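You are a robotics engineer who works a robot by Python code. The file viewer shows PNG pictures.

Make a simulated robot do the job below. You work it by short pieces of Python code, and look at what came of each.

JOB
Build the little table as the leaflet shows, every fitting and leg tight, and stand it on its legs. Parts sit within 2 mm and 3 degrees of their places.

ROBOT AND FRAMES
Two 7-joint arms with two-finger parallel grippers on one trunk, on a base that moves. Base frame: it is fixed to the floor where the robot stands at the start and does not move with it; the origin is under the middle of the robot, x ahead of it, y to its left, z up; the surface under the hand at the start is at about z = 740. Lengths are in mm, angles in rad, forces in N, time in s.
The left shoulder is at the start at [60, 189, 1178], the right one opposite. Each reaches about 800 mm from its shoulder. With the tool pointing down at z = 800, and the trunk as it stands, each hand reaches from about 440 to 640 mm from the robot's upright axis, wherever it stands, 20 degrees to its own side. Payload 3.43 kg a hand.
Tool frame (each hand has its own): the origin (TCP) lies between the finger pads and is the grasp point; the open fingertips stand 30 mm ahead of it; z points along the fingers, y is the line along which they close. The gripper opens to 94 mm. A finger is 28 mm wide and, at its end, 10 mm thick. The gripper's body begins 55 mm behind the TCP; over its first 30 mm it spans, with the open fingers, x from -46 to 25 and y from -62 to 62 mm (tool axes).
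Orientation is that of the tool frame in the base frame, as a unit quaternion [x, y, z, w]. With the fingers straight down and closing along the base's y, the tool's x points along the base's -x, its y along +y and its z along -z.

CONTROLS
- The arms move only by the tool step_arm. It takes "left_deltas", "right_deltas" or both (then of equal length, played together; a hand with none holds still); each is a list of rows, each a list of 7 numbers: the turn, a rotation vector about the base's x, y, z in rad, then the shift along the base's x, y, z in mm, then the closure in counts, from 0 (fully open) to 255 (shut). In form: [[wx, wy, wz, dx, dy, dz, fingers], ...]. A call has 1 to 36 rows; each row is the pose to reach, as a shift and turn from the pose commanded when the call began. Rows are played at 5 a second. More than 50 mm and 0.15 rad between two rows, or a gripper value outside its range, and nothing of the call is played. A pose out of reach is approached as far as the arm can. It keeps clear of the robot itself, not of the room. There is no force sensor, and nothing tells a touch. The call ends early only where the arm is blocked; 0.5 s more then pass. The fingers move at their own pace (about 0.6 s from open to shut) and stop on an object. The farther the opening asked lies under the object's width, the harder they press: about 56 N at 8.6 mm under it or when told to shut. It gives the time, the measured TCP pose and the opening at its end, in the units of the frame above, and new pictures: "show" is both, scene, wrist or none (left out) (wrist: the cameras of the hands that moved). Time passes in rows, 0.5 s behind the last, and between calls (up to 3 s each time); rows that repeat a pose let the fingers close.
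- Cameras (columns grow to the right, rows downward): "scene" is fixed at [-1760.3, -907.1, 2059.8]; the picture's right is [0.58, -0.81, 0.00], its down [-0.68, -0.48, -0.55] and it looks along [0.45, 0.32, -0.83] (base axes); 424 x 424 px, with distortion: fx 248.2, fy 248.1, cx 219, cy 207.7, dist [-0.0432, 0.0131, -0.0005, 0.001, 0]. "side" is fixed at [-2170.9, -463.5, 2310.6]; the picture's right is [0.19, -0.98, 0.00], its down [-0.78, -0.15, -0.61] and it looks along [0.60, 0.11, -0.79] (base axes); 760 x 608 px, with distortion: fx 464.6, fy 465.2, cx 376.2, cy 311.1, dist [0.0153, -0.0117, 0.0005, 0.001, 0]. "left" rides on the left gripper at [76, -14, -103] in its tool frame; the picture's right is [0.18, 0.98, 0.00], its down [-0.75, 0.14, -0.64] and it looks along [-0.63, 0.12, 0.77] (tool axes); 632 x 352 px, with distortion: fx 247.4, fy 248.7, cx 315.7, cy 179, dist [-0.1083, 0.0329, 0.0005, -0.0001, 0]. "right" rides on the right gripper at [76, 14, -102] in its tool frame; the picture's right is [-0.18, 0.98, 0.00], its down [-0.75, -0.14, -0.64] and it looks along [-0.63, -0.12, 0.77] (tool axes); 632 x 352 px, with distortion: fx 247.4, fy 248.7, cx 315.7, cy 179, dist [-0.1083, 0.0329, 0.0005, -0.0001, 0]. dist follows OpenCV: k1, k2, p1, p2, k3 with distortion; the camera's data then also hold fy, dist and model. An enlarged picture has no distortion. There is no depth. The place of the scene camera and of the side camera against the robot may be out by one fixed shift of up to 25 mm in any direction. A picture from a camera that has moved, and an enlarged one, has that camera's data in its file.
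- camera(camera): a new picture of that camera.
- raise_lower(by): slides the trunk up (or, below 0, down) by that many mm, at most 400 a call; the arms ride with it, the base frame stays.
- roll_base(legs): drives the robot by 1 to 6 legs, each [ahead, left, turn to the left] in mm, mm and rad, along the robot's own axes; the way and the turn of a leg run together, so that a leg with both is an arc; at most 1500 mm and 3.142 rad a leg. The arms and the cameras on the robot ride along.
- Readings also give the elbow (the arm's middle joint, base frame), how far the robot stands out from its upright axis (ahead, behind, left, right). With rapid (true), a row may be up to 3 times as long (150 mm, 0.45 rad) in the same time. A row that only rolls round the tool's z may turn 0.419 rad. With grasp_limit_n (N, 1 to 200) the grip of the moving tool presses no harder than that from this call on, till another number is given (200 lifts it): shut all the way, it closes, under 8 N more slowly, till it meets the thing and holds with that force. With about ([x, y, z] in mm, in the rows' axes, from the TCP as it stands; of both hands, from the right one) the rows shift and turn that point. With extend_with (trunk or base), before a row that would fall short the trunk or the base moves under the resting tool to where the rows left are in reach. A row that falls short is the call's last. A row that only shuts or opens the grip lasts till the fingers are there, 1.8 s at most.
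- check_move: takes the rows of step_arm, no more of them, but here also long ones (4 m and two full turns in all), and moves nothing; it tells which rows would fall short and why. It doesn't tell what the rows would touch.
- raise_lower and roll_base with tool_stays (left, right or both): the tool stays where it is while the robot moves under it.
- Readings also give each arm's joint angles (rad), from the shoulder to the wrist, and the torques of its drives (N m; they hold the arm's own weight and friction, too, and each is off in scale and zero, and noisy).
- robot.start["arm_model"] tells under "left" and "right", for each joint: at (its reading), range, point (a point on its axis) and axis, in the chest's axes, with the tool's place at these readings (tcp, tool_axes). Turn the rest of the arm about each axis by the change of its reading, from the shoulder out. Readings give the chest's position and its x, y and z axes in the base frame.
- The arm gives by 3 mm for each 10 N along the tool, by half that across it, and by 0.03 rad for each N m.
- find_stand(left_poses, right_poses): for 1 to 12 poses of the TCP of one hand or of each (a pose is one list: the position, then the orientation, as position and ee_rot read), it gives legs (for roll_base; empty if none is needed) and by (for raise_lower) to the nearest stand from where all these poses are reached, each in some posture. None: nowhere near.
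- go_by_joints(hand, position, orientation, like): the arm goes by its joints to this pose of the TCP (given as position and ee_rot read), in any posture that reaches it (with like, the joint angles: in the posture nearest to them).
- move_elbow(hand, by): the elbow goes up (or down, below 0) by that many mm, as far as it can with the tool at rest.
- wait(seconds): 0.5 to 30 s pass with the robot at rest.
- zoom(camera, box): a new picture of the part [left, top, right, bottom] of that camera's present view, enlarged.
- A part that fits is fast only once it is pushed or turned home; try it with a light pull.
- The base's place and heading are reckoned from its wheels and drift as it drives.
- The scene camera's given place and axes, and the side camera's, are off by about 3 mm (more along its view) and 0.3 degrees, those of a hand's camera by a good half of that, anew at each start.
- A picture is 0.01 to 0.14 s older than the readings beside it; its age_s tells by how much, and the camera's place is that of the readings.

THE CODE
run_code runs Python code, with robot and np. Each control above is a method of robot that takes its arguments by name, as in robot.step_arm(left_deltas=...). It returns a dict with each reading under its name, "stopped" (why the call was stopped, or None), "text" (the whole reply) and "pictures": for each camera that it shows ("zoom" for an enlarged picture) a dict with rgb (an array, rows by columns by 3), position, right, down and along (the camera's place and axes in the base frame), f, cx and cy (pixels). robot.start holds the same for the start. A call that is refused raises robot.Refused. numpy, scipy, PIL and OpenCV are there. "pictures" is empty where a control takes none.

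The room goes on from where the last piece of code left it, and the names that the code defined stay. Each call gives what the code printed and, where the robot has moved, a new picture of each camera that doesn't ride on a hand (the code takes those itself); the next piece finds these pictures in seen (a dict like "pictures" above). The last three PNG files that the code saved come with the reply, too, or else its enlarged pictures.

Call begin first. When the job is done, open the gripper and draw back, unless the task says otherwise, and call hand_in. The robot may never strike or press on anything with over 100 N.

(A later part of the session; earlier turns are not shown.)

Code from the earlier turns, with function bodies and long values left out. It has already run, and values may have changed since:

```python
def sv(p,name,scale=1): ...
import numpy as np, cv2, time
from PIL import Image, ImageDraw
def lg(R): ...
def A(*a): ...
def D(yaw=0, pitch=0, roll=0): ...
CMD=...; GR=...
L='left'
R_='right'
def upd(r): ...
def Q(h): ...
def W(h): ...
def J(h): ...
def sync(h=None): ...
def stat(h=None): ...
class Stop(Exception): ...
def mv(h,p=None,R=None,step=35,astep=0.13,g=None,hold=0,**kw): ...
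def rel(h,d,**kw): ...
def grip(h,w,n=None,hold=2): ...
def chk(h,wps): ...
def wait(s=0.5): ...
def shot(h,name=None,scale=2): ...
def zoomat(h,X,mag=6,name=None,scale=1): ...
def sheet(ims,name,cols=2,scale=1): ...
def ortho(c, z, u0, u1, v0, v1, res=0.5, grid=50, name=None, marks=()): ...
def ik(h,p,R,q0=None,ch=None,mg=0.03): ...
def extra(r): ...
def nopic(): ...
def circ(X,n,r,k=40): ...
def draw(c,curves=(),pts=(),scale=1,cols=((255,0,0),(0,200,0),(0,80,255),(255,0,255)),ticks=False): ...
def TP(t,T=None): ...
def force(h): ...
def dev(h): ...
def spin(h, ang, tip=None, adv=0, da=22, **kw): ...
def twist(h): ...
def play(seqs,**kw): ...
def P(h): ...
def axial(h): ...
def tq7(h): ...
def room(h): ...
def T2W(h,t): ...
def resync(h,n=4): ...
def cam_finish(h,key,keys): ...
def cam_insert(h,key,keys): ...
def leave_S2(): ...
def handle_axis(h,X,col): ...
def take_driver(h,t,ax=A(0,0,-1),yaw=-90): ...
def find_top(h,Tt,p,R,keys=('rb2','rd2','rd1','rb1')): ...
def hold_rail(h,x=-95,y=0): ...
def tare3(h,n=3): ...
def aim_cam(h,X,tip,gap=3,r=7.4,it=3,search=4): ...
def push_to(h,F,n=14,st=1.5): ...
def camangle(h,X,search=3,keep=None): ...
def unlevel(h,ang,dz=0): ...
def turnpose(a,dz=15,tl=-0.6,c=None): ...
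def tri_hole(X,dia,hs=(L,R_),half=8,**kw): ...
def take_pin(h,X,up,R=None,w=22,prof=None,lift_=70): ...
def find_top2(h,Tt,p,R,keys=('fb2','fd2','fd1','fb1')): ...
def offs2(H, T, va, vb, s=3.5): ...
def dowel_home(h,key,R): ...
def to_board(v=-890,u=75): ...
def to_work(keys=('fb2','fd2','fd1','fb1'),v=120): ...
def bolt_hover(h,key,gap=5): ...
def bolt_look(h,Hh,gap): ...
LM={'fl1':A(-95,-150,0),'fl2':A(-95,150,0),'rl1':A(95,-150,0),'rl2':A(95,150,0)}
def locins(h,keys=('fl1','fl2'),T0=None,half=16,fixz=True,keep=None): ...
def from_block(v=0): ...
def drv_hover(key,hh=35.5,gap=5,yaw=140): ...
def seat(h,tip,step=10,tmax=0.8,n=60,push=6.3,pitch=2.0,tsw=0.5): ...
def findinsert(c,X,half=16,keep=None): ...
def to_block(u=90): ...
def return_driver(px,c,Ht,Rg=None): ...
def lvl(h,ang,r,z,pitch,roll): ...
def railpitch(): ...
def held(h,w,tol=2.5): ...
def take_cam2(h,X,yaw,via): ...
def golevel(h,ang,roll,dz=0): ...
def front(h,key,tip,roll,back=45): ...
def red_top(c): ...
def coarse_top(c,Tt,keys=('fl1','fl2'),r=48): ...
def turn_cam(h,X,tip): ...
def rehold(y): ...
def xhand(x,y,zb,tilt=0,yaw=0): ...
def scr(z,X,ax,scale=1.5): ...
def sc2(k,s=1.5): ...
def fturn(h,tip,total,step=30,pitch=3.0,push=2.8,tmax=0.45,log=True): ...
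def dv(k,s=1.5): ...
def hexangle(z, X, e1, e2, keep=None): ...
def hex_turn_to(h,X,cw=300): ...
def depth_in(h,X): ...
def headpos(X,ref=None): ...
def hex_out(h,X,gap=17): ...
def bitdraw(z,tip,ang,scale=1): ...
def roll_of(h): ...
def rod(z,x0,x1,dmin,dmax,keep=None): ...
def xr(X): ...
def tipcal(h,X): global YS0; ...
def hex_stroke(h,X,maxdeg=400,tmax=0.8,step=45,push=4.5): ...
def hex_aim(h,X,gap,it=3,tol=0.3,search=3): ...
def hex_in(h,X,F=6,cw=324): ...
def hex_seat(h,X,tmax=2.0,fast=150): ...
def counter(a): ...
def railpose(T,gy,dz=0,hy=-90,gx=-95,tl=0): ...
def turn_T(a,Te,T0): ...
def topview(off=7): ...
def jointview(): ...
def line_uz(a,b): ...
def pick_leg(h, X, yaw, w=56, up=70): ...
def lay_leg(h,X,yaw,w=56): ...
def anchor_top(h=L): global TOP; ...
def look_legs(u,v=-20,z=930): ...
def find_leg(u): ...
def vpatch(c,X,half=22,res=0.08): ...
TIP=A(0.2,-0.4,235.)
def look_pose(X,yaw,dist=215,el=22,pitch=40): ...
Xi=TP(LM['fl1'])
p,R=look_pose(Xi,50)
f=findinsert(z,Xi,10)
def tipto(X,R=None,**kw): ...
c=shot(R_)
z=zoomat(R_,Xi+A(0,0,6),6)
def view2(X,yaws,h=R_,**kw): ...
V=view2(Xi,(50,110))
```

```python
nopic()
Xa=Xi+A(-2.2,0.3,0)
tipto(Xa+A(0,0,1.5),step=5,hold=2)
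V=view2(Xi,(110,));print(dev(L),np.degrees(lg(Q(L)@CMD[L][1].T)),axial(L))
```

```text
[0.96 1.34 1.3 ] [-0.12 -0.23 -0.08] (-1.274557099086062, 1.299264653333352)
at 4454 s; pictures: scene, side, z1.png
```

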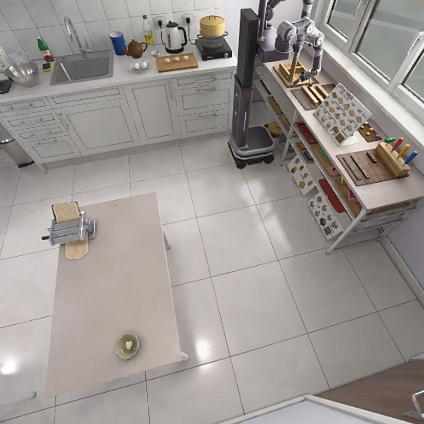

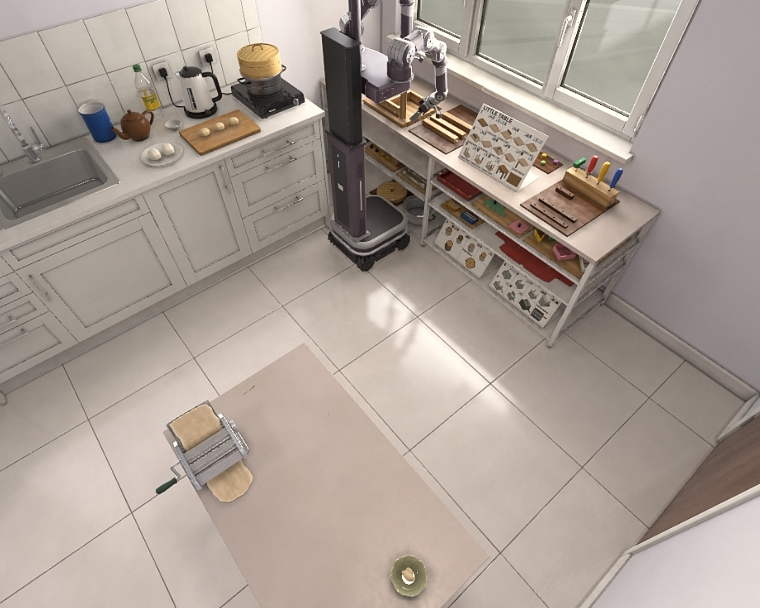

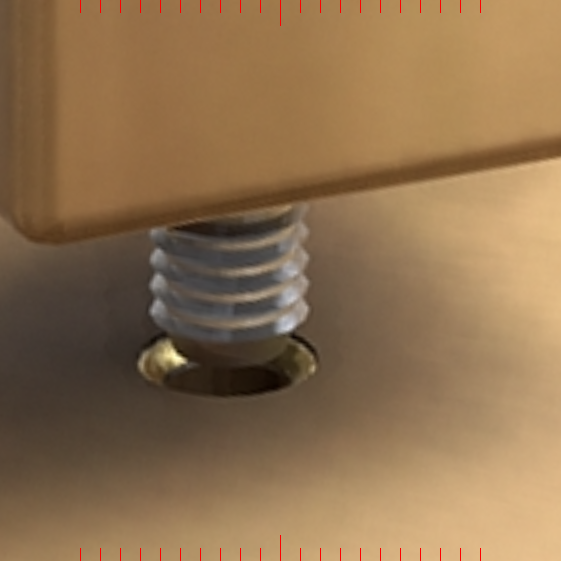

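```python
nopic()
def snap(X,h=R_,half=22,res=0.08):
    z=zoomat(h,X+A(0,0,5),6);im,e1=vpatch(z,X+A(0,0,6),half,res);return im
ims=[]
for dz in (0,-1.5,-3,-4.5,-6,-7.5,-9):
    tipto(Xa+A(0,0,dz),step=5,hold=2);a=axial(L);print(dz,np.round(a,1),dev(L),force(L).round(1));ims.append(snap(Xi,half=14,res=.08))
    if a[0]>7: break
sheet(ims,'z1.png',4)
```

```text
0 [-2.8  0.5] [1.24 0.91 0.5 ] [-1.6  1.4  2.8]
-1.5 [-0.2  0.5] [ 1.22 -0.37  0.5 ] [-1.8  0.5  0.2]
-3 [3.2 2. ] [ 0.72 -0.29  2.  ] [-1.4  0.8 -3.2]
-4.5 [10.4  3.4] [ 0.72 -0.43  3.4 ] [ -0.7   0.2 -10.4]
at 4457 s; pictures: scene, side, z1.png
```

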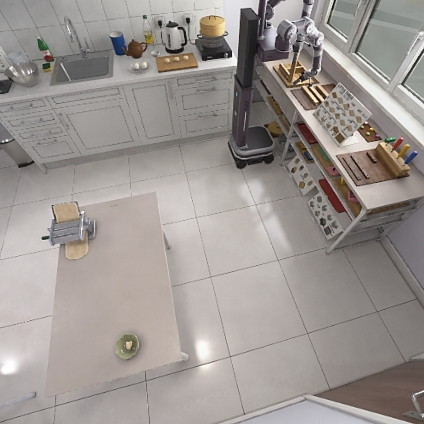

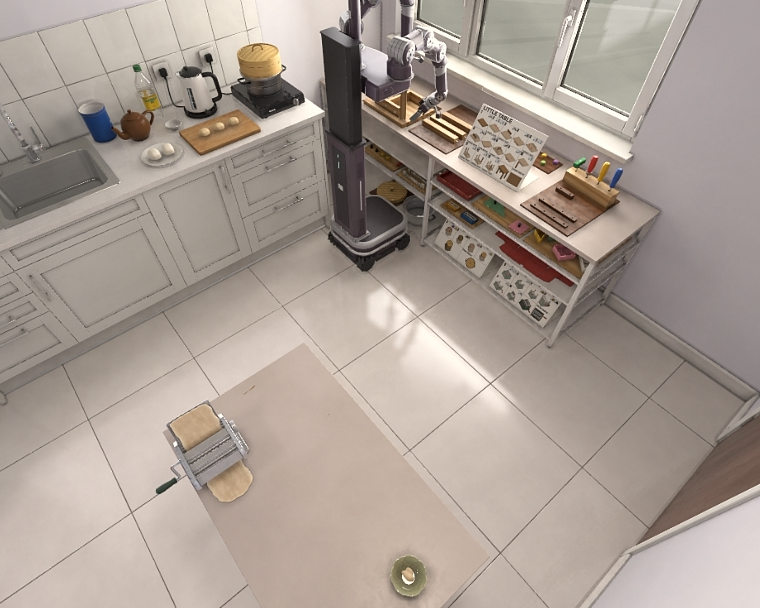

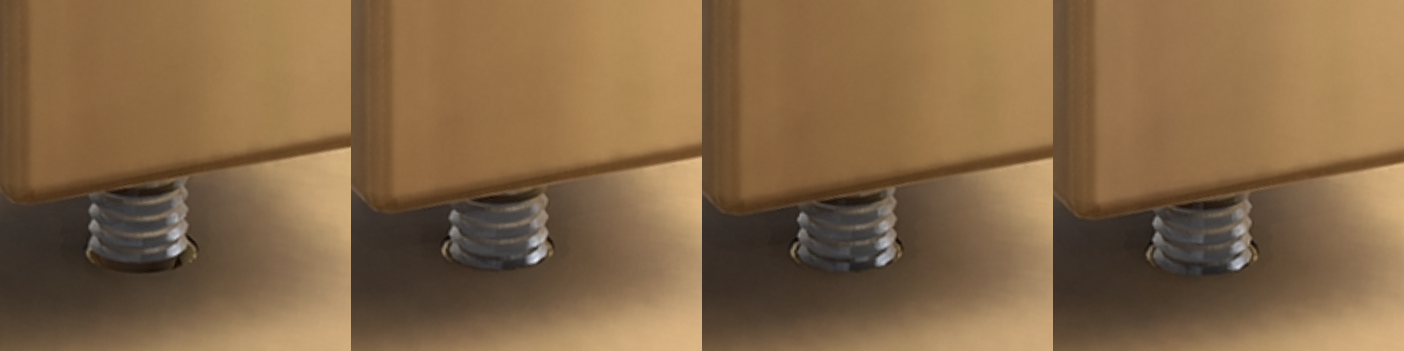

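```python
nopic()
def yawof(h=L,meas=True):
    R=Q(h) if meas else CMD[h][1];return float(np.degrees(np.arctan2(-R[0,1],R[1,1])))
def lturn(total,step=30,pitch=3.0,push=2.8,tmax=0.45,tip=A(0,0,0),h=L):
    out=[];done=0;hit=False
    while done<total-1e-6:
        st=min(step,total-done);a=axial(h)
        spin(h,st,tip,pitch*st/360+np.clip(0.25*(push-a[1]),-0.4,0.4));done+=st;t=tq7(h);a=axial(h)
        out.append('%d:%.2f/%.0fN/%.1f'%(done,t,a[0],P(h)[2]))
        if t>tmax: hit=True;break
    print(' '.join(out));return done,hit
i0=snap(Xi);print(yawof(),P(L))
d,hit=lturn(300,pitch=2.5);print(yawof(),dev(L),force(L).round(1),room(L))
sheet([i0,snap(Xi)],'z1.png',2)
```

```text
134.91757944940773 [ 452.42  214.62 1004.8 ]
30:0.09/12N/1004.8 60:0.08/11N/1004.6 90:0.17/11N/1004.4 120:0.08/7N/1004.1 150:0.15/7N/1003.8 180:0.03/7N/1003.6 210:0.06/4N/1003.4 240:0.04/7N/1003.3 270:0.08/12N/1003.2 300:0.07/11N/1003.1
-164.54477175340745 [1.3  0.13 3.07] [ -0.7  -0.1 -10.8] (np.float64(86.97499330085897), np.float64(239.6109499237103))
at 4469 s; pictures: scene, side, z1.png
```

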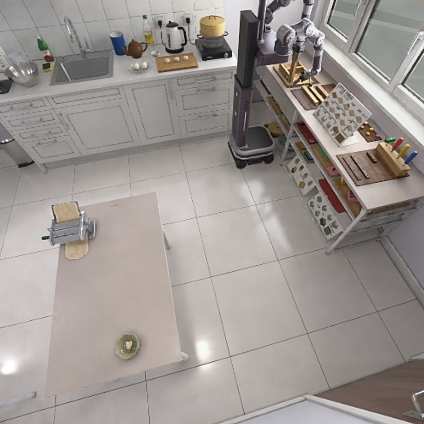

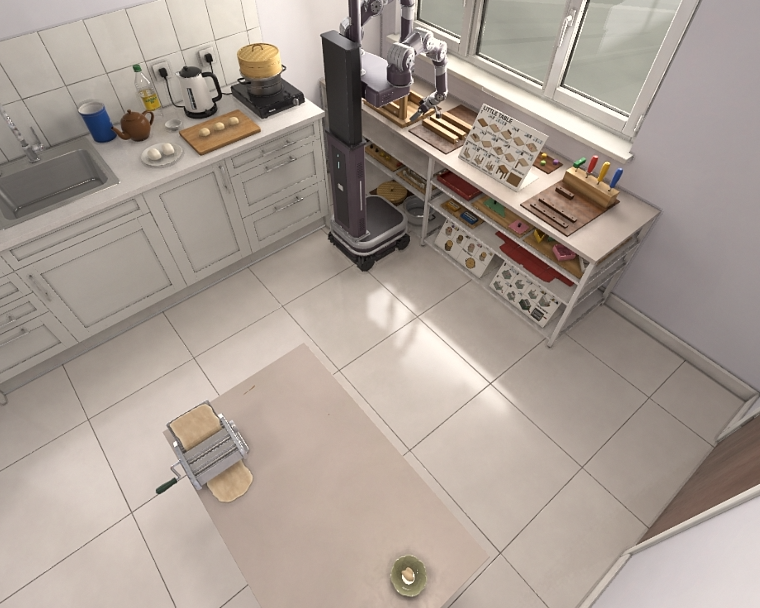

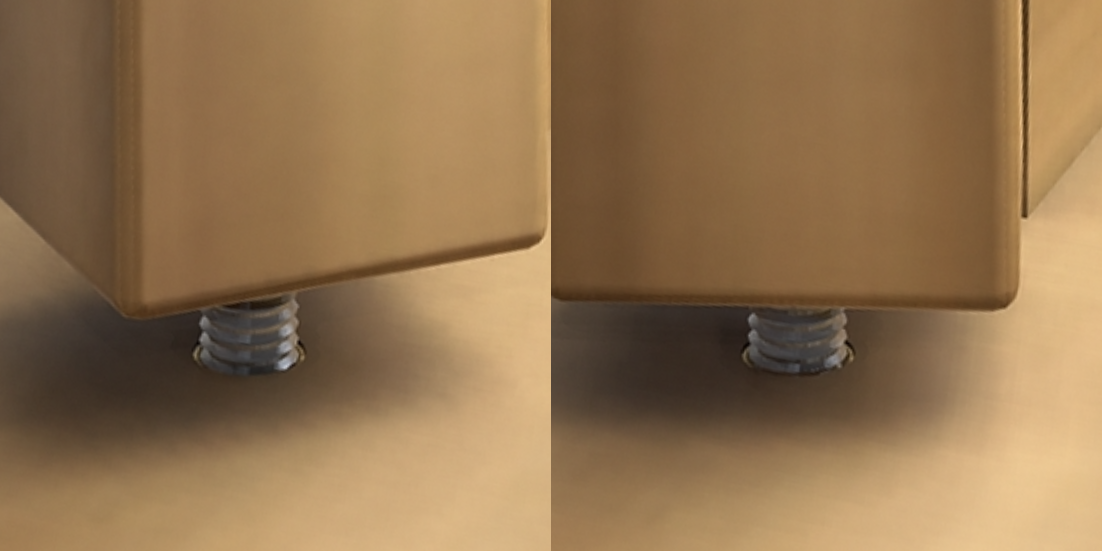

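```python
nopic()
stat()
d,hit=lturn(min(75,room(L)[0]-8),step=25,pitch=2.0);z0=P(L)[2]
for i in range(4):
    rel(L,(0,0,2),hold=1);a=axial(L);print(np.round(a,1),round(P(L)[2]-z0,1))
    if a[0]<-8: break
i1=snap(Xi)
mv(L,A(*CMD[L][0][:2],z0),hold=2);print(axial(L),dev(L),yawof(),room(L));sheet([i1],'z1.png',1)
```

```text
left p [ 453.    215.17 1003.1 ] err [1.3  0.13 3.07] rerr [-0.09 -0.31  0.46] w 40.0 q [-0.34  0.8   0.17  2.16 -1.21  0.   -1.33]
right p [499.81 133.9  828.7 ] err [ 1.12 -0.06  0.22] rerr [ 0.15  0.08 -0.12] w 93.9 q [-0.19  1.42  0.52  0.99 -1.96 -0.76  0.31]
base [101.9  124.82  -0.  ] chest z 1307.4 t 4468.7
25:0.12/6N/1003.0 50:0.04/6N/1002.3 75:0.10/10N/1002.6
[2.9 1.2] 0.2
[-7.2 -0.8] 0.2
[-17.7  -2.5] 0.5
(-5.420633832979972, 0.3999999999999771) [ 2.84 -0.61  0.4 ] 120.22718734703474 (np.float64(49.90462395589471), np.float64(276.6813192686746))
at 4474 s; pictures: scene, side, z1.png
```

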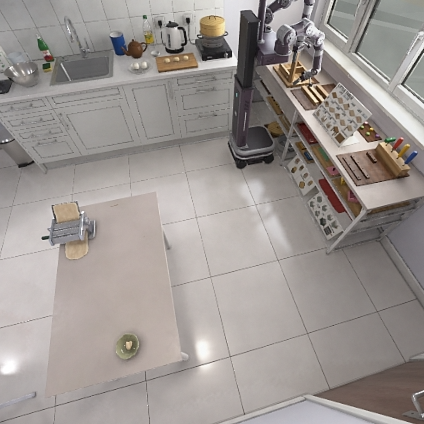

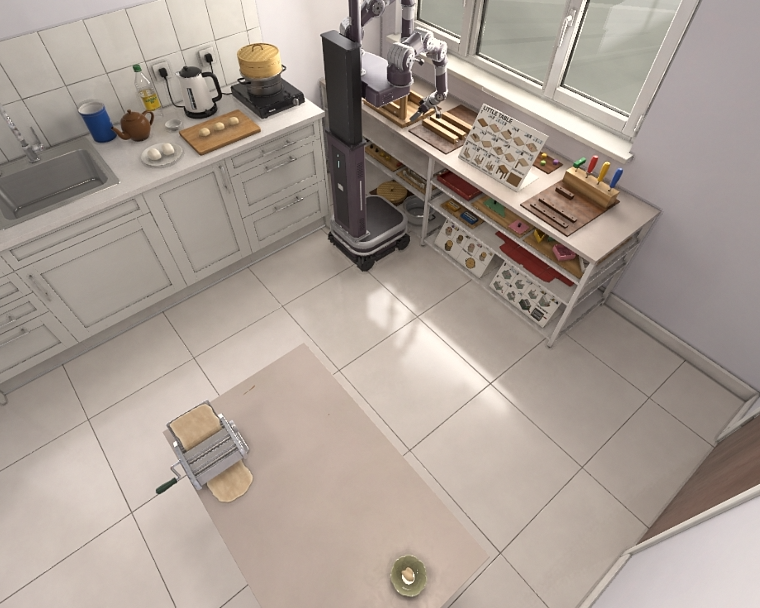

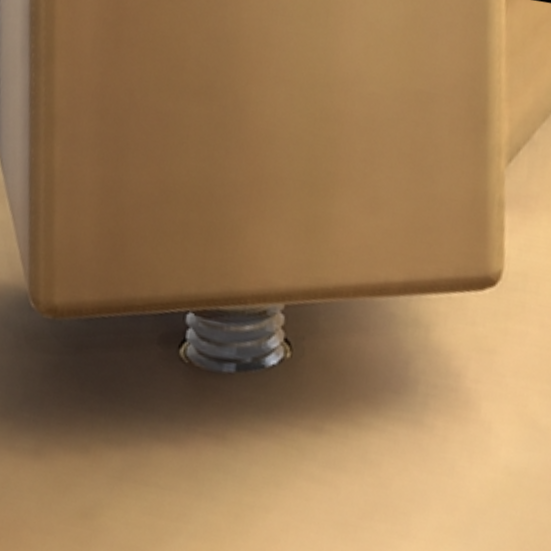

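```python
nopic()
def regrip(back=270,h=L):
    pm=P(h).copy();y=yawof(h)
    mv(h,A(*CMD[h][0][:2],pm[2]),D(y),hold=1)
    grip(h,74,hold=3)
    spin(h,-back,da=23);play({h:[(*CMD[h],GR[h])]});tare3(h,2)
    w=grip(h,0,hold=5)
    print('regrip w',w,'dev',dev(h),'F',force(h).round(1),'tq %.2f'%tq7(h),'room',np.round(room(h)),'q',J(h))
    if abs(w-40)>1.5: raise Stop('bad grip')
rel(L,(1.0,0,0),hold=1)
regrip(270)
d,hit=lturn(270,step=45,pitch=2.0,push=0.8)
regrip(270)
d,hit=lturn(270,step=45,pitch=2.0,push=0.8)
sheet([snap(Xi)],'z1.png',1)
```

```text
regrip w 39.9 dev [2.42 0.23 0.1 ] F [-0.6  0.7  5.1] tq 0.01 room [184. 142.] q [-0.34  0.89  0.    2.24  0.5   0.    0.37]
45:0.01/-5N/1002.7 90:0.05/-1N/1002.5 135:0.04/-2N/1001.7 180:0.00/-4N/1000.7 225:0.01/-3N/1000.5 270:0.06/5N/1000.3
regrip w 39.7 dev [ 0.73  0.83 -1.5 ] F [0.1 0.4 4.3] tq 0.06 room [187. 140.] q [-0.33  0.87  0.07  2.2   0.45  0.01  0.41]
45:0.02/-12N/998.7 90:0.07/-3N/999.1 135:0.07/-11N/999.2 180:0.01/-10N/999.0 225:0.04/3N/997.8 270:0.04/5N/997.7
at 4512 s; pictures: scene, side, z1.png
```

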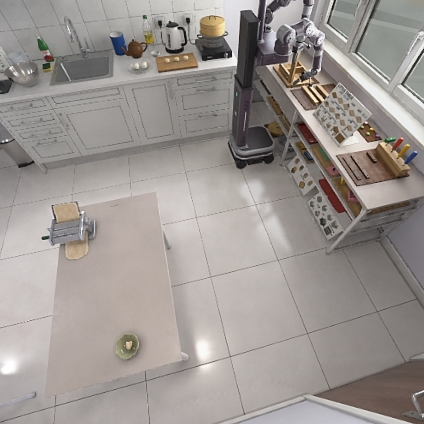

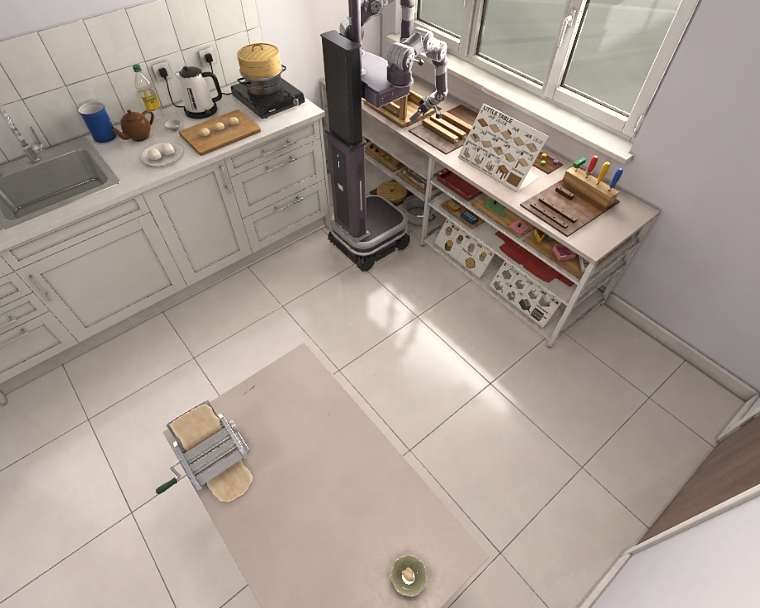

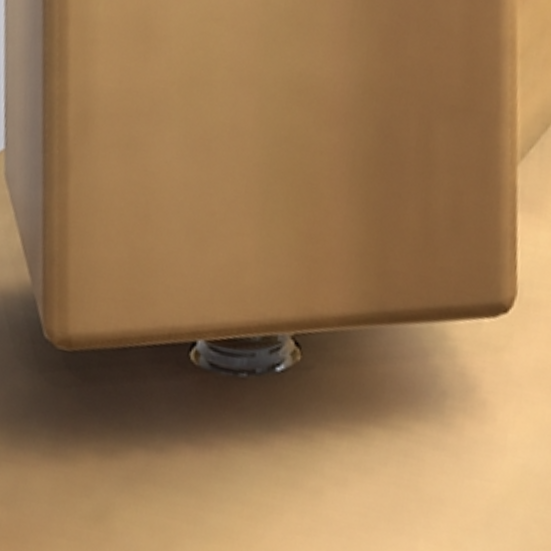

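```python
nopic()
LS=dict(z0=1004.8,turn=375+540,xy=CMD[L][0][:2].copy())
def regrip(back=270,h=L,pre=None):
    pm=P(h).copy();y=yawof(h)
    mv(h,A(*CMD[h][0][:2],pm[2]),D(y),hold=1)
    grip(h,74,hold=3)
    if pre: pre()
    mv(h,A(*LS['xy'],LS['z0']-1.75*LS['turn']/360),D(y))
    spin(h,-back,da=23);play({h:[(*CMD[h],GR[h])]});tare3(h,2)
    w=grip(h,0,hold=5)
    print('regrip w',w,'dev',dev(h),'F',force(h).round(1),'tq %.2f'%tq7(h),'room',np.round(room(h)),'q6',J(h)[5])
    if abs(w-40)>1.5: raise Stop('bad grip')
def stroke(n=270,step=45,tmax=0.3):
    d,hit=lturn(n,step=step,pitch=1.75,push=0.8,tmax=tmax);LS['turn']+=d;return hit
def lower():
    upd(robot.raise_lower(by=-60,tool_stays='both'));wait(1);sync();stat()
regrip(270,pre=lower);stroke()
regrip(270);stroke()
sheet([snap(Xi)],'z1.png',1);print(LS,yawof())
```

```text
left p [452.16 215.89 995.7 ] err [0. 0. 0.] rerr [0. 0. 0.] w 74.2 q [-0.33  0.78  0.24  2.11 -1.89 -0.01 -1.96]
right p [500.36 133.46 828.8 ] err [0. 0. 0.] rerr [0. 0. 0.] w 93.9 q [-0.19  1.42  0.52  0.99 -1.96 -0.76  0.31]
base [101.9  124.82  -0.  ] chest z 1306.4 t 4515.9
regrip w 40.0 dev [ 0.34 -1.36  0.45] F [-0.5 -0.5  3.1] tq 0.02 room [188. 138.] q6 -0.003
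45:0.57/3N/1001.6
Traceback (most recent call last):
  File "code350", line 18, in <module>
    regrip(270);stroke()
    ~~~~~~^^^^^
  File "code350", line 9, in regrip
    spin(h,-back,da=23);play({h:[(*CMD[h],GR[h])]});tare3(h,2)
    ~~~~^^^^^^^^^^^^^^^
Stop: CHECK: left hand would fall short: row 3, 4, 5, 6, 7 (row 3: joint 7 at its end (1 is at the shoulder); short by 1.0 mm and 0.401 rad; another posture of the arm reaches the last pose; with extend_with the robot looks for a place from which the rows are in reach)
at 4529 s; pictures: scene, side
```

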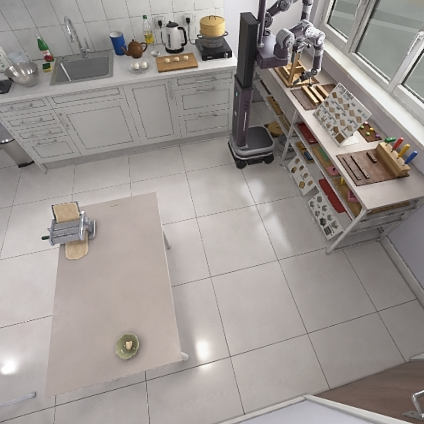

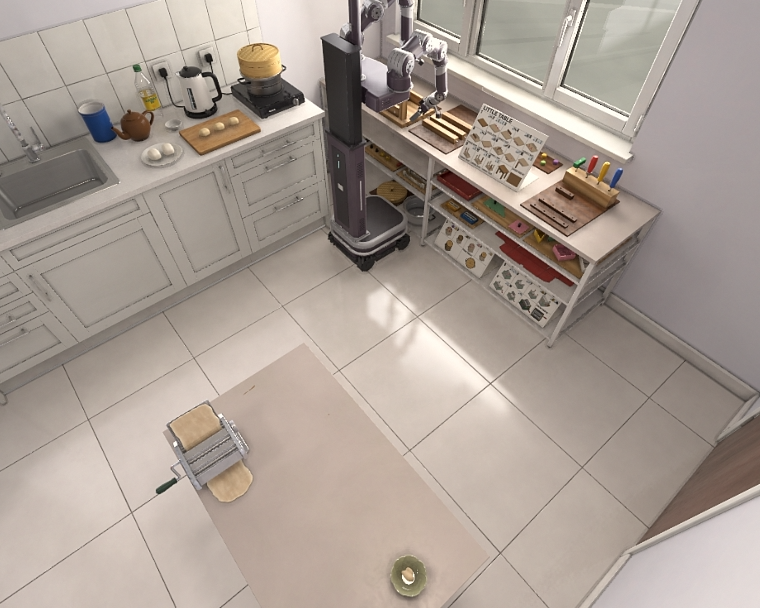

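```python
nopic()
stat();print(yawof(),LS)
c=shot(L);sv(c,'z2.png',2)
sheet([snap(Xi,half=30,res=.1),shot(R_)],'z1.png',2)
```

```text
left p [ 453.4   213.89 1002.2 ] err [ 0.7  -1.15  2.07] rerr [0.13 0.1  0.3 ] w 74.0 q [-0.34  0.83 -0.03  2.29 -0.02  0.06  2.47]
right p [500.37 133.6  829.  ] err [0.   0.14 0.2 ] rerr [-0.03 -0.14  0.06] w 93.9 q [-0.19  1.31  0.55  1.07 -1.95 -0.76  0.3 ]
base [101.9  124.82  -0.  ] chest z 1282.8 t 4528.6
121.19314955477927 {'z0': 1004.8, 'turn': 960, 'xy': array([452.7 , 215.04])}
at 4529 s; pictures: z2.png, z1.png
```

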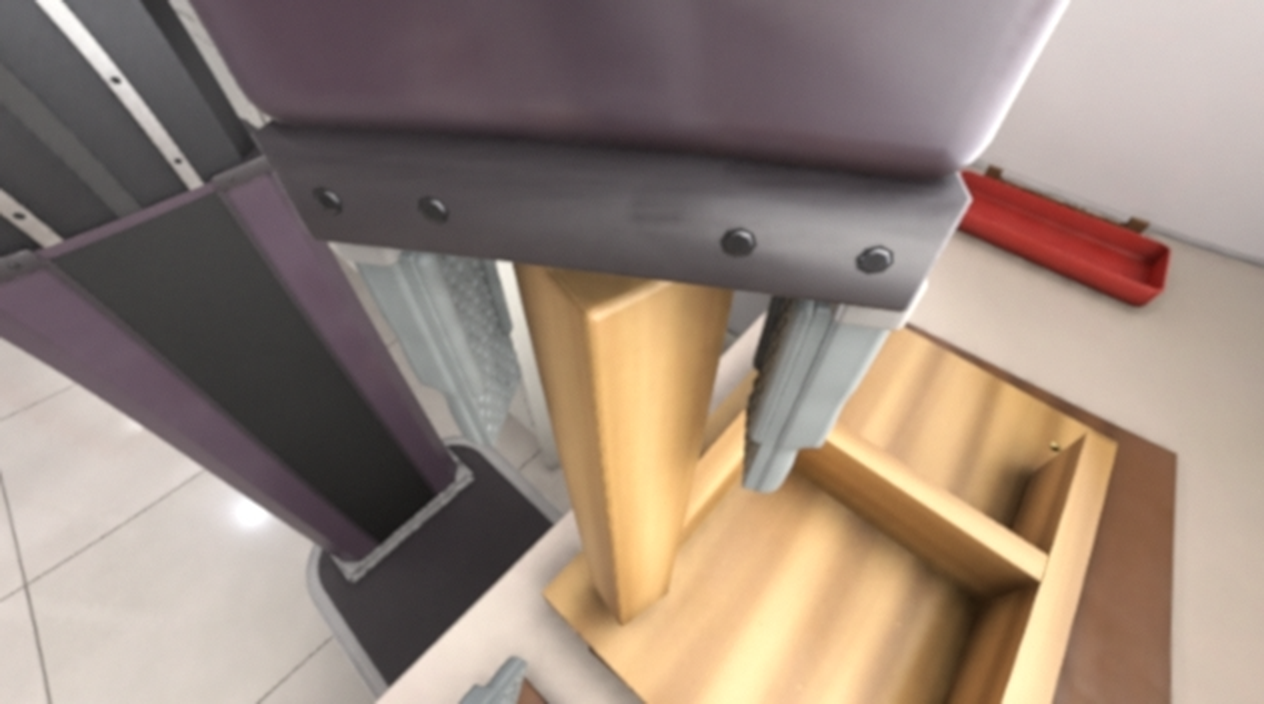

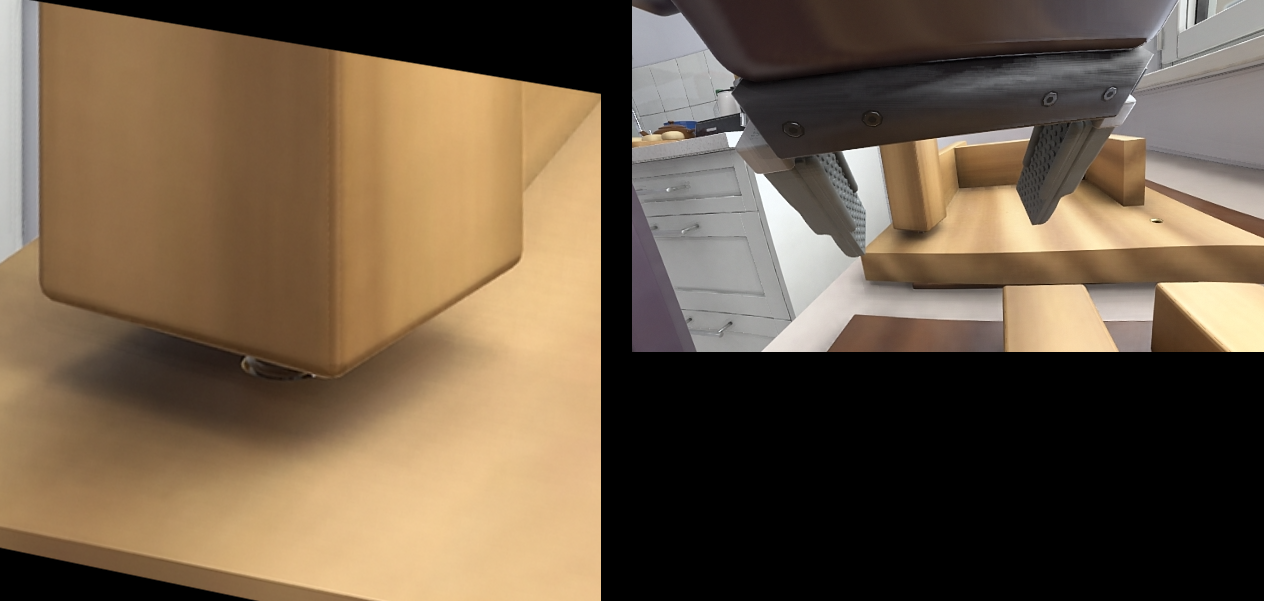

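```python
nopic()
r=upd(robot.raise_lower(by=-45,tool_stays='both'));print(r['stopped'],extra(r));wait(1);stat()
```

```text
None []
left p [ 454.27  215.29 1001.1 ] err [1.57 0.24 0.97] rerr [0.13 0.1  0.39] w 74.0 q [-0.34  0.69 -0.05  2.33 -0.02  0.18  2.47]
right p [500.51 133.74 828.7 ] err [ 0.15  0.28 -0.1 ] rerr [-0.01 -0.04  0.09] w 93.9 q [-0.19  1.15  0.58  1.21 -1.95 -0.76  0.3 ]
base [101.9  124.82  -0.  ] chest z 1237.6 t 4530.8
at 4531 s; pictures: scene, side
```

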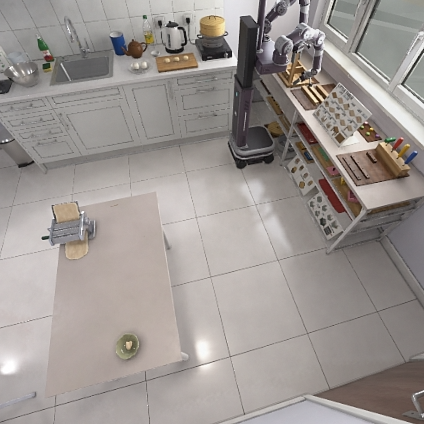

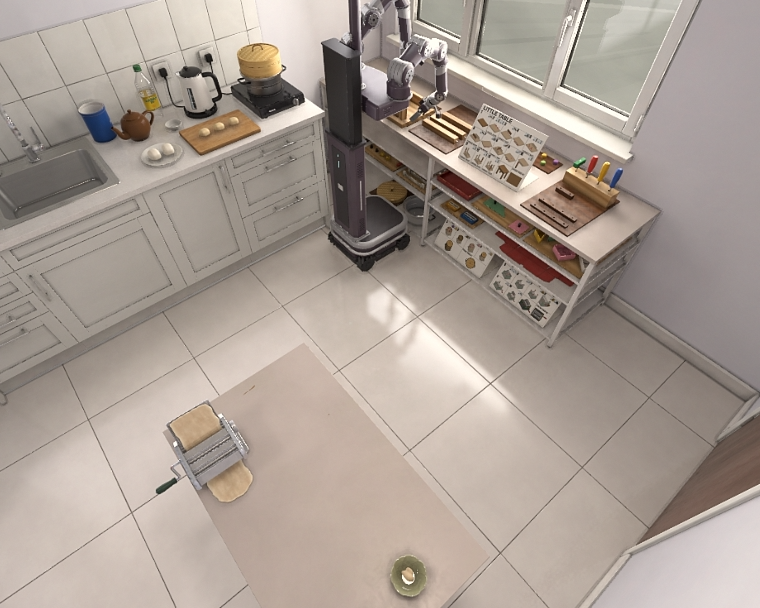

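```python
nopic()
resync(L);sync(R_);LS['yaw']=76.2
def release(h=L):
    pm=P(h).copy();y=yawof(h)
    mv(h,A(*CMD[h][0][:2],pm[2]),D(y),hold=2);LS['yaw']=yawof(h)
    grip(h,74,hold=3)
def take(h=L,maxback=400):
    y=yawof(h,False)
    mv(h,A(*LS['xy'],LS['z0']-1.75*LS['turn']/360),D(y))
    ro=min(room(h)[1]-4,maxback);b=(LS['yaw']-y)%90+90*np.floor((ro-(LS['yaw']-y)%90)/90)
    spin(h,-b,da=23);play({h:[(*CMD[h],GR[h])]});tare3(h,2)
    w=grip(h,0,hold=5)
    print('take w',w,'dev',dev(h),'F',force(h).round(1),'tq %.2f'%tq7(h),'room',np.round(room(h)),'q6',J(h)[5])
    if abs(w-40)>1.5: raise Stop('bad grip')
def stroke(step=45,tmax=0.4,n=None):
    n=min(room(L)[0]-5,300) if n is None else n
    d,hit=lturn(n,step=step,pitch=1.75,push=0.8,tmax=tmax);LS['turn']+=d;return hit
take();hit=stroke()
sheet([snap(Xi,half=30,res=.1)],'z1.png',1);print(LS,yawof(),hit)
```

```text
resync left [ 0.39 -0.44  1.87] [0.13 0.1  0.39]
take w 40.0 dev [ 0.71 -0.31  0.37] F [-0.1  0.5  0.7] tq 0.09 room [260.  67.] q6 0.169
45:0.03/-4N/1000.4 90:0.24/0N/1000.6 135:0.12/3N/1001.0 180:0.07/4N/1000.7 225:0.09/3N/1000.4 255:0.26/4N/1000.2
{'z0': 1004.8, 'turn': np.float64(1215.0082474303676), 'xy': array([452.7 , 215.04]), 'yaw': 76.2} -178.8704476863564 False
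at 4546 s; pictures: scene, side, z1.png
```

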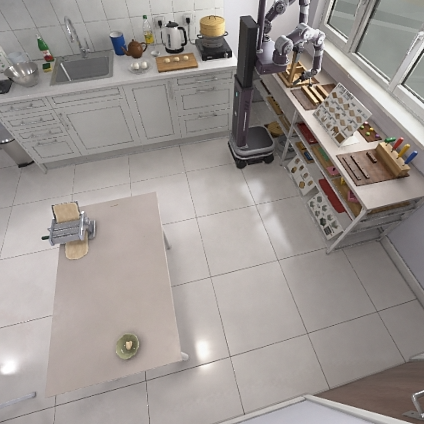

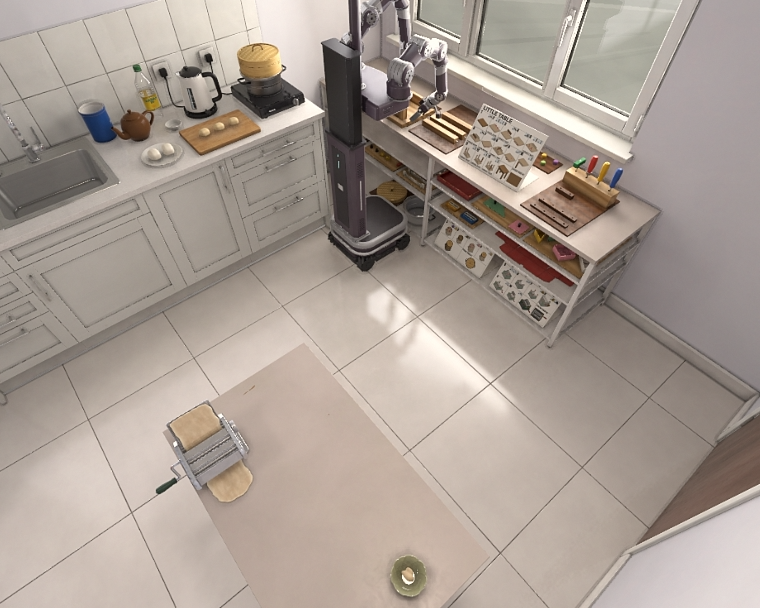

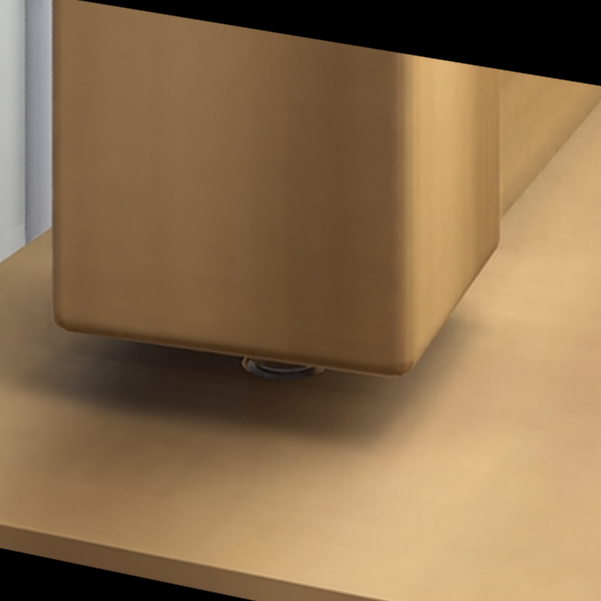

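```python
nopic()
PITCH=1.25
def take(h=L,maxback=400):
    y=yawof(h,False)
    mv(h,A(*LS['xy'],LS['z0']-PITCH*LS['turn']/360),D(y))
    ro=min(room(h)[1]-4,maxback);b=(LS['yaw']-y)%90+90*np.floor((ro-(LS['yaw']-y)%90)/90)
    spin(h,-b,da=23);play({h:[(*CMD[h],GR[h])]});tare3(h,2)
    w=grip(h,0,hold=5)
    print('take w',w,'dev',dev(h),'F',force(h).round(1),'room',np.round(room(h)),'q6',J(h)[5])
    if abs(w-40)>1.5: raise Stop('bad grip')
def stroke(step=45,tmax=0.45,n=None):
    n=(270 if room(L)[0]>273 else 180 if room(L)[0]>183 else room(L)[0]-3) if n is None else n
    d,hit=lturn(n,step=step,pitch=PITCH,push=0.8,tmax=tmax);LS['turn']+=d;return hit
ims=[]
for k in range(4):
    release();take();hit=stroke(step=90 if k<3 else 45);ims.append(snap(Xi,half=30,res=.15))
    if hit: break
sheet(ims,'z1.png',4);print(LS,yawof(),hit)
```

```text
take w 39.9 dev [0.25 1.61 0.72] F [-0.4 -0.3 -0.9] room [273.  54.] q6 0.176
90:0.13/1N/1001.0 180:0.07/7N/1000.5 270:0.20/2N/1000.4
take w 40.4 dev [ 0.57 -0.44  0.66] F [-0.4 -1.3 -2.1] room [273.  53.] q6 0.188
90:0.29/2N/1000.3 180:0.00/3N/1000.6 270:0.32/2N/1000.2
take w 39.8 dev [0.15 0.13 0.39] F [-0.9 -0.2  1.8] room [274.  52.] q6 0.194
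90:0.27/-1N/998.9 180:0.20/2N/999.5 270:0.34/-1N/999.2
take w 40.1 dev [-0.19  0.49  1.73] F [-0.  -0.7 -2.2] room [274.  53.] q6 0.188
45:0.23/1N/999.3 90:0.22/3N/999.1 135:0.30/3N/999.8 180:0.18/-0N/999.6 225:0.16/2N/999.4 270:0.36/0N/999.3
{'z0': 1004.8, 'turn': np.float64(2295.0082474303676), 'xy': array([452.7 , 215.04]), 'yaw': -179.48742528621332} -179.5939348088213 False
at 4610 s; pictures: scene, side, z1.png
```

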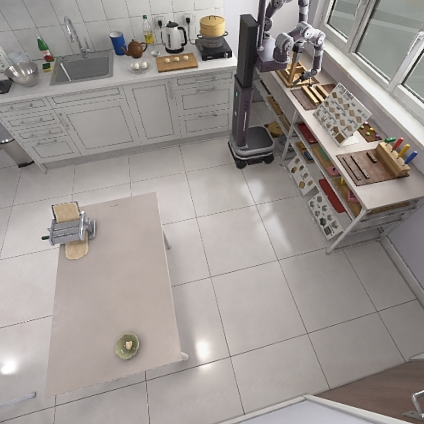

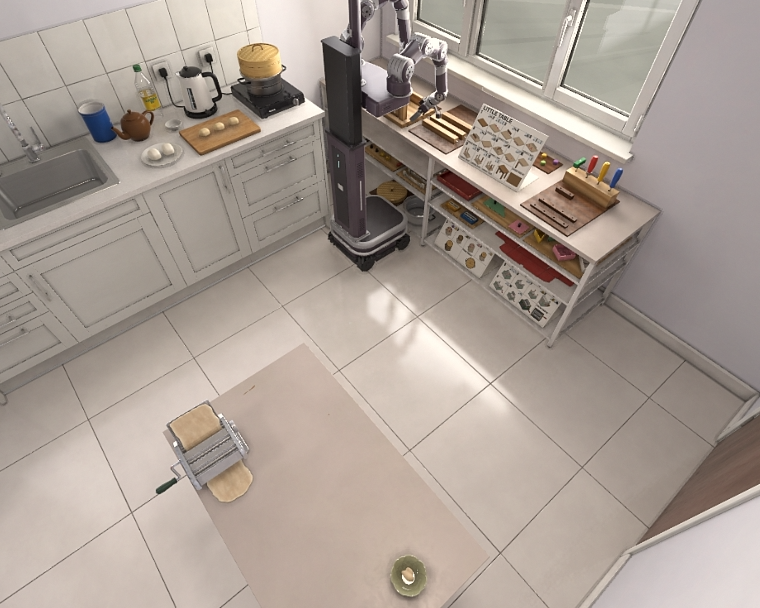

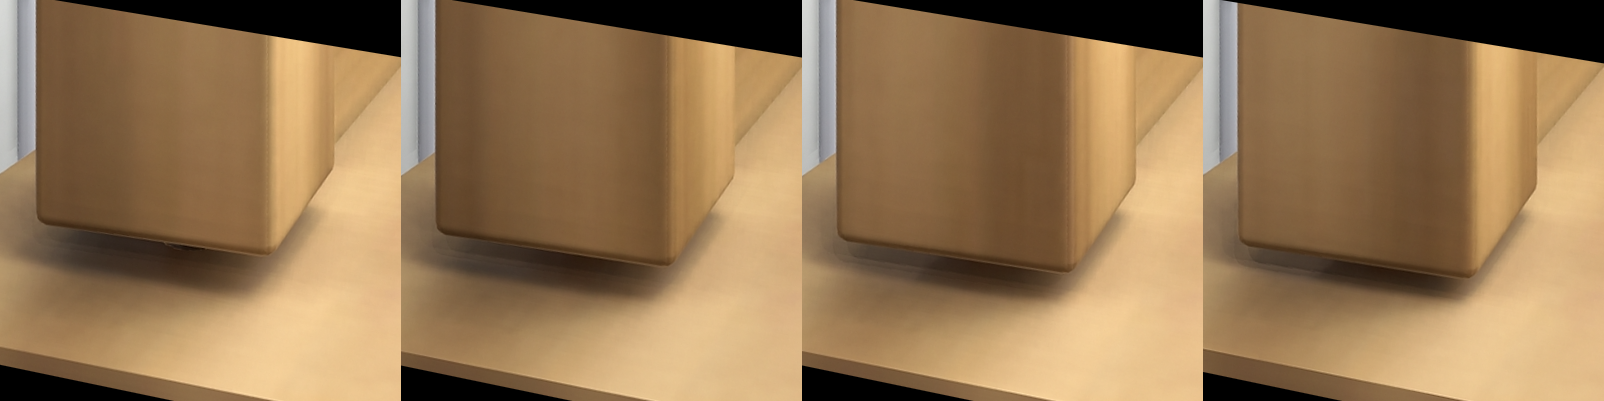

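```python
nopic()
ims=[]
for k in range(5):
    release();take();hit=stroke(step=45 if k<2 else 30,tmax=0.6);ims.append(snap(Xi,half=30,res=.15))
    if hit: break
sheet(ims,'z1.png',3);print(LS,yawof(),hit,twist(L))
```

```text
take w 39.9 dev [ 1.28 -0.03  0.07] F [ 0.7  0.  -2.9] room [273.  53.] q6 0.175
45:0.14/4N/996.7 90:0.22/2N/996.4 135:0.15/4N/996.7 180:0.06/2N/996.3 225:0.01/5N/996.6 270:0.12/3N/996.3
take w 40.1 dev [-0.69  0.43  0.31] F [ 0.6 -1.  -0.5] room [271.  55.] q6 0.175
45:0.05/4N/996.0 90:0.17/2N/995.7 135:0.17/4N/995.9 180:0.07/2N/995.6
take w 40.0 dev [-0.05  0.35  0.03] F [-0.7 -0.8  1.3] room [273.  54.] q6 0.185
30:0.07/-0N/995.2 60:0.26/4N/995.0 90:0.30/3N/995.3 120:0.35/7N/996.4 150:0.12/2N/996.0 180:0.14/4N/995.1
take w 40.1 dev [0.31 1.12 0.16] F [-0.9  0.3  1. ] room [271.  55.] q6 0.182
30:0.10/-1N/994.7 60:0.23/3N/994.6 90:0.34/3N/994.1 120:0.31/3N/994.6 150:0.25/5N/994.5 180:0.19/2N/994.2
take w 39.9 dev [-0.69  0.57 -0.62] F [-0.3 -0.1  1. ] room [273.  54.] q6 0.194
30:0.10/-1N/993.3 60:0.27/3N/993.2 90:0.50/4N/993.0 120:2.23/5N/994.0
{'z0': 1004.8, 'turn': np.float64(3225.0082474303676), 'xy': array([452.7 , 215.04]), 'yaw': -90.15424762086792} -26.836882236673112 True 3.3171444314271876
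at 4681 s; pictures: scene, side, z1.png
```

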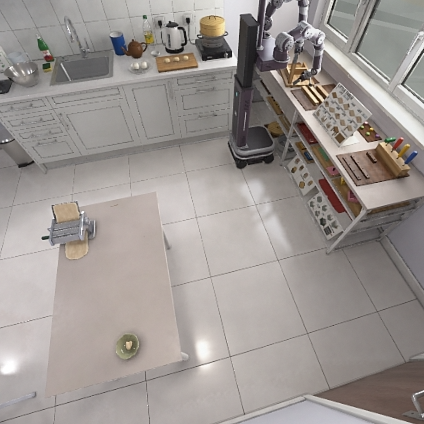

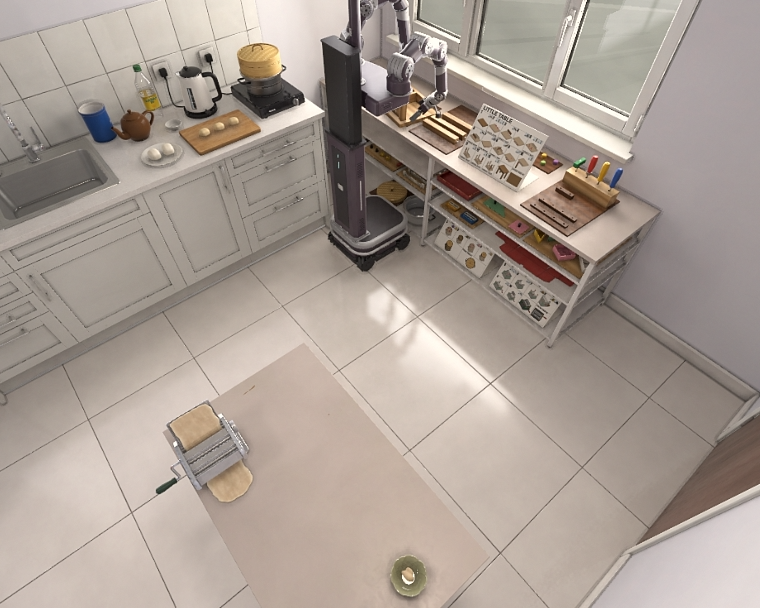

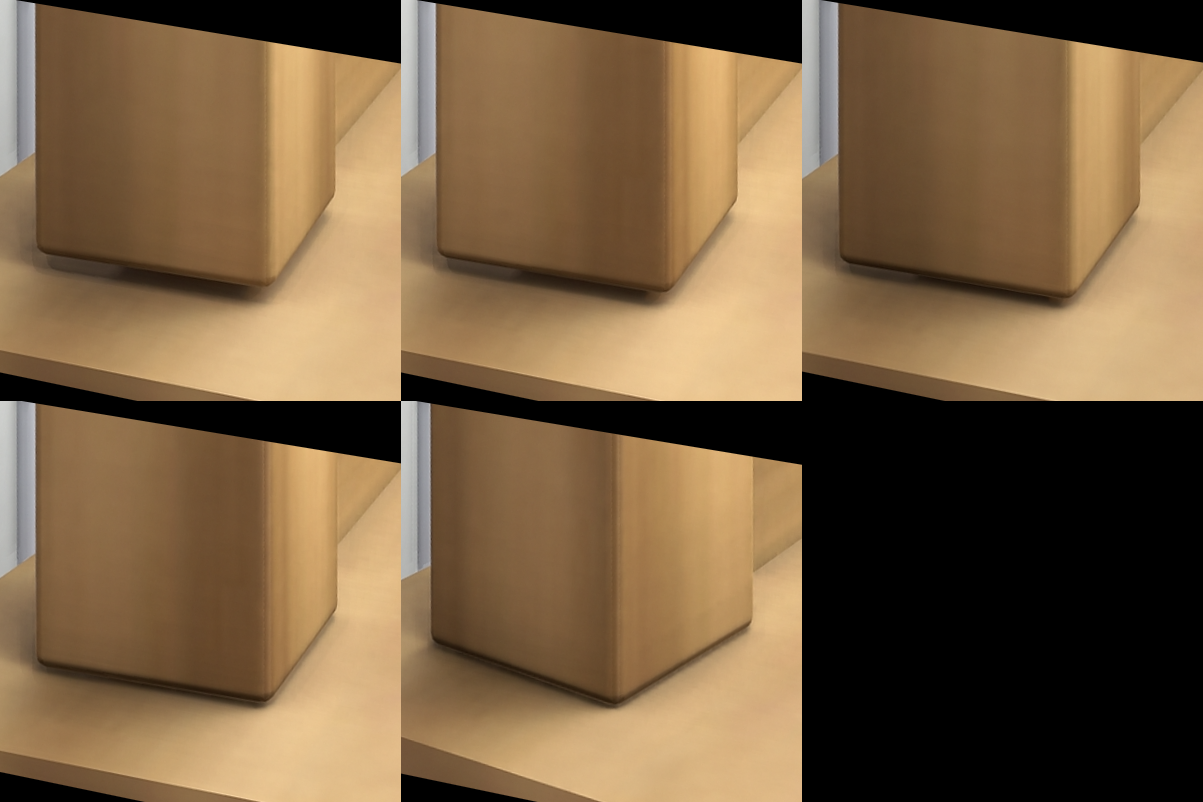

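```python
nopic()
print(W(L),tq7(L),yawof(),dev(L))
mv(L,A(*CMD[L][0][:2],P(L)[2]),D(yawof()),hold=2);print(W(L),tq7(L),yawof(),dev(L))
c=shot(L);sv(c,'z2.png',2)
o=ortho(c,770.9,350,800,100,620,0.6,name='z1.png',marks=[TP(LM[k]) for k in LM])
```

```text
44.2 2.225 -26.836882236673112 [-0.21  3.67  1.39]
43.2 1.205 -25.278537123615077 [0.15 3.6  0.  ]
at 4681 s; pictures: scene, side, z2.png, z1.png
```

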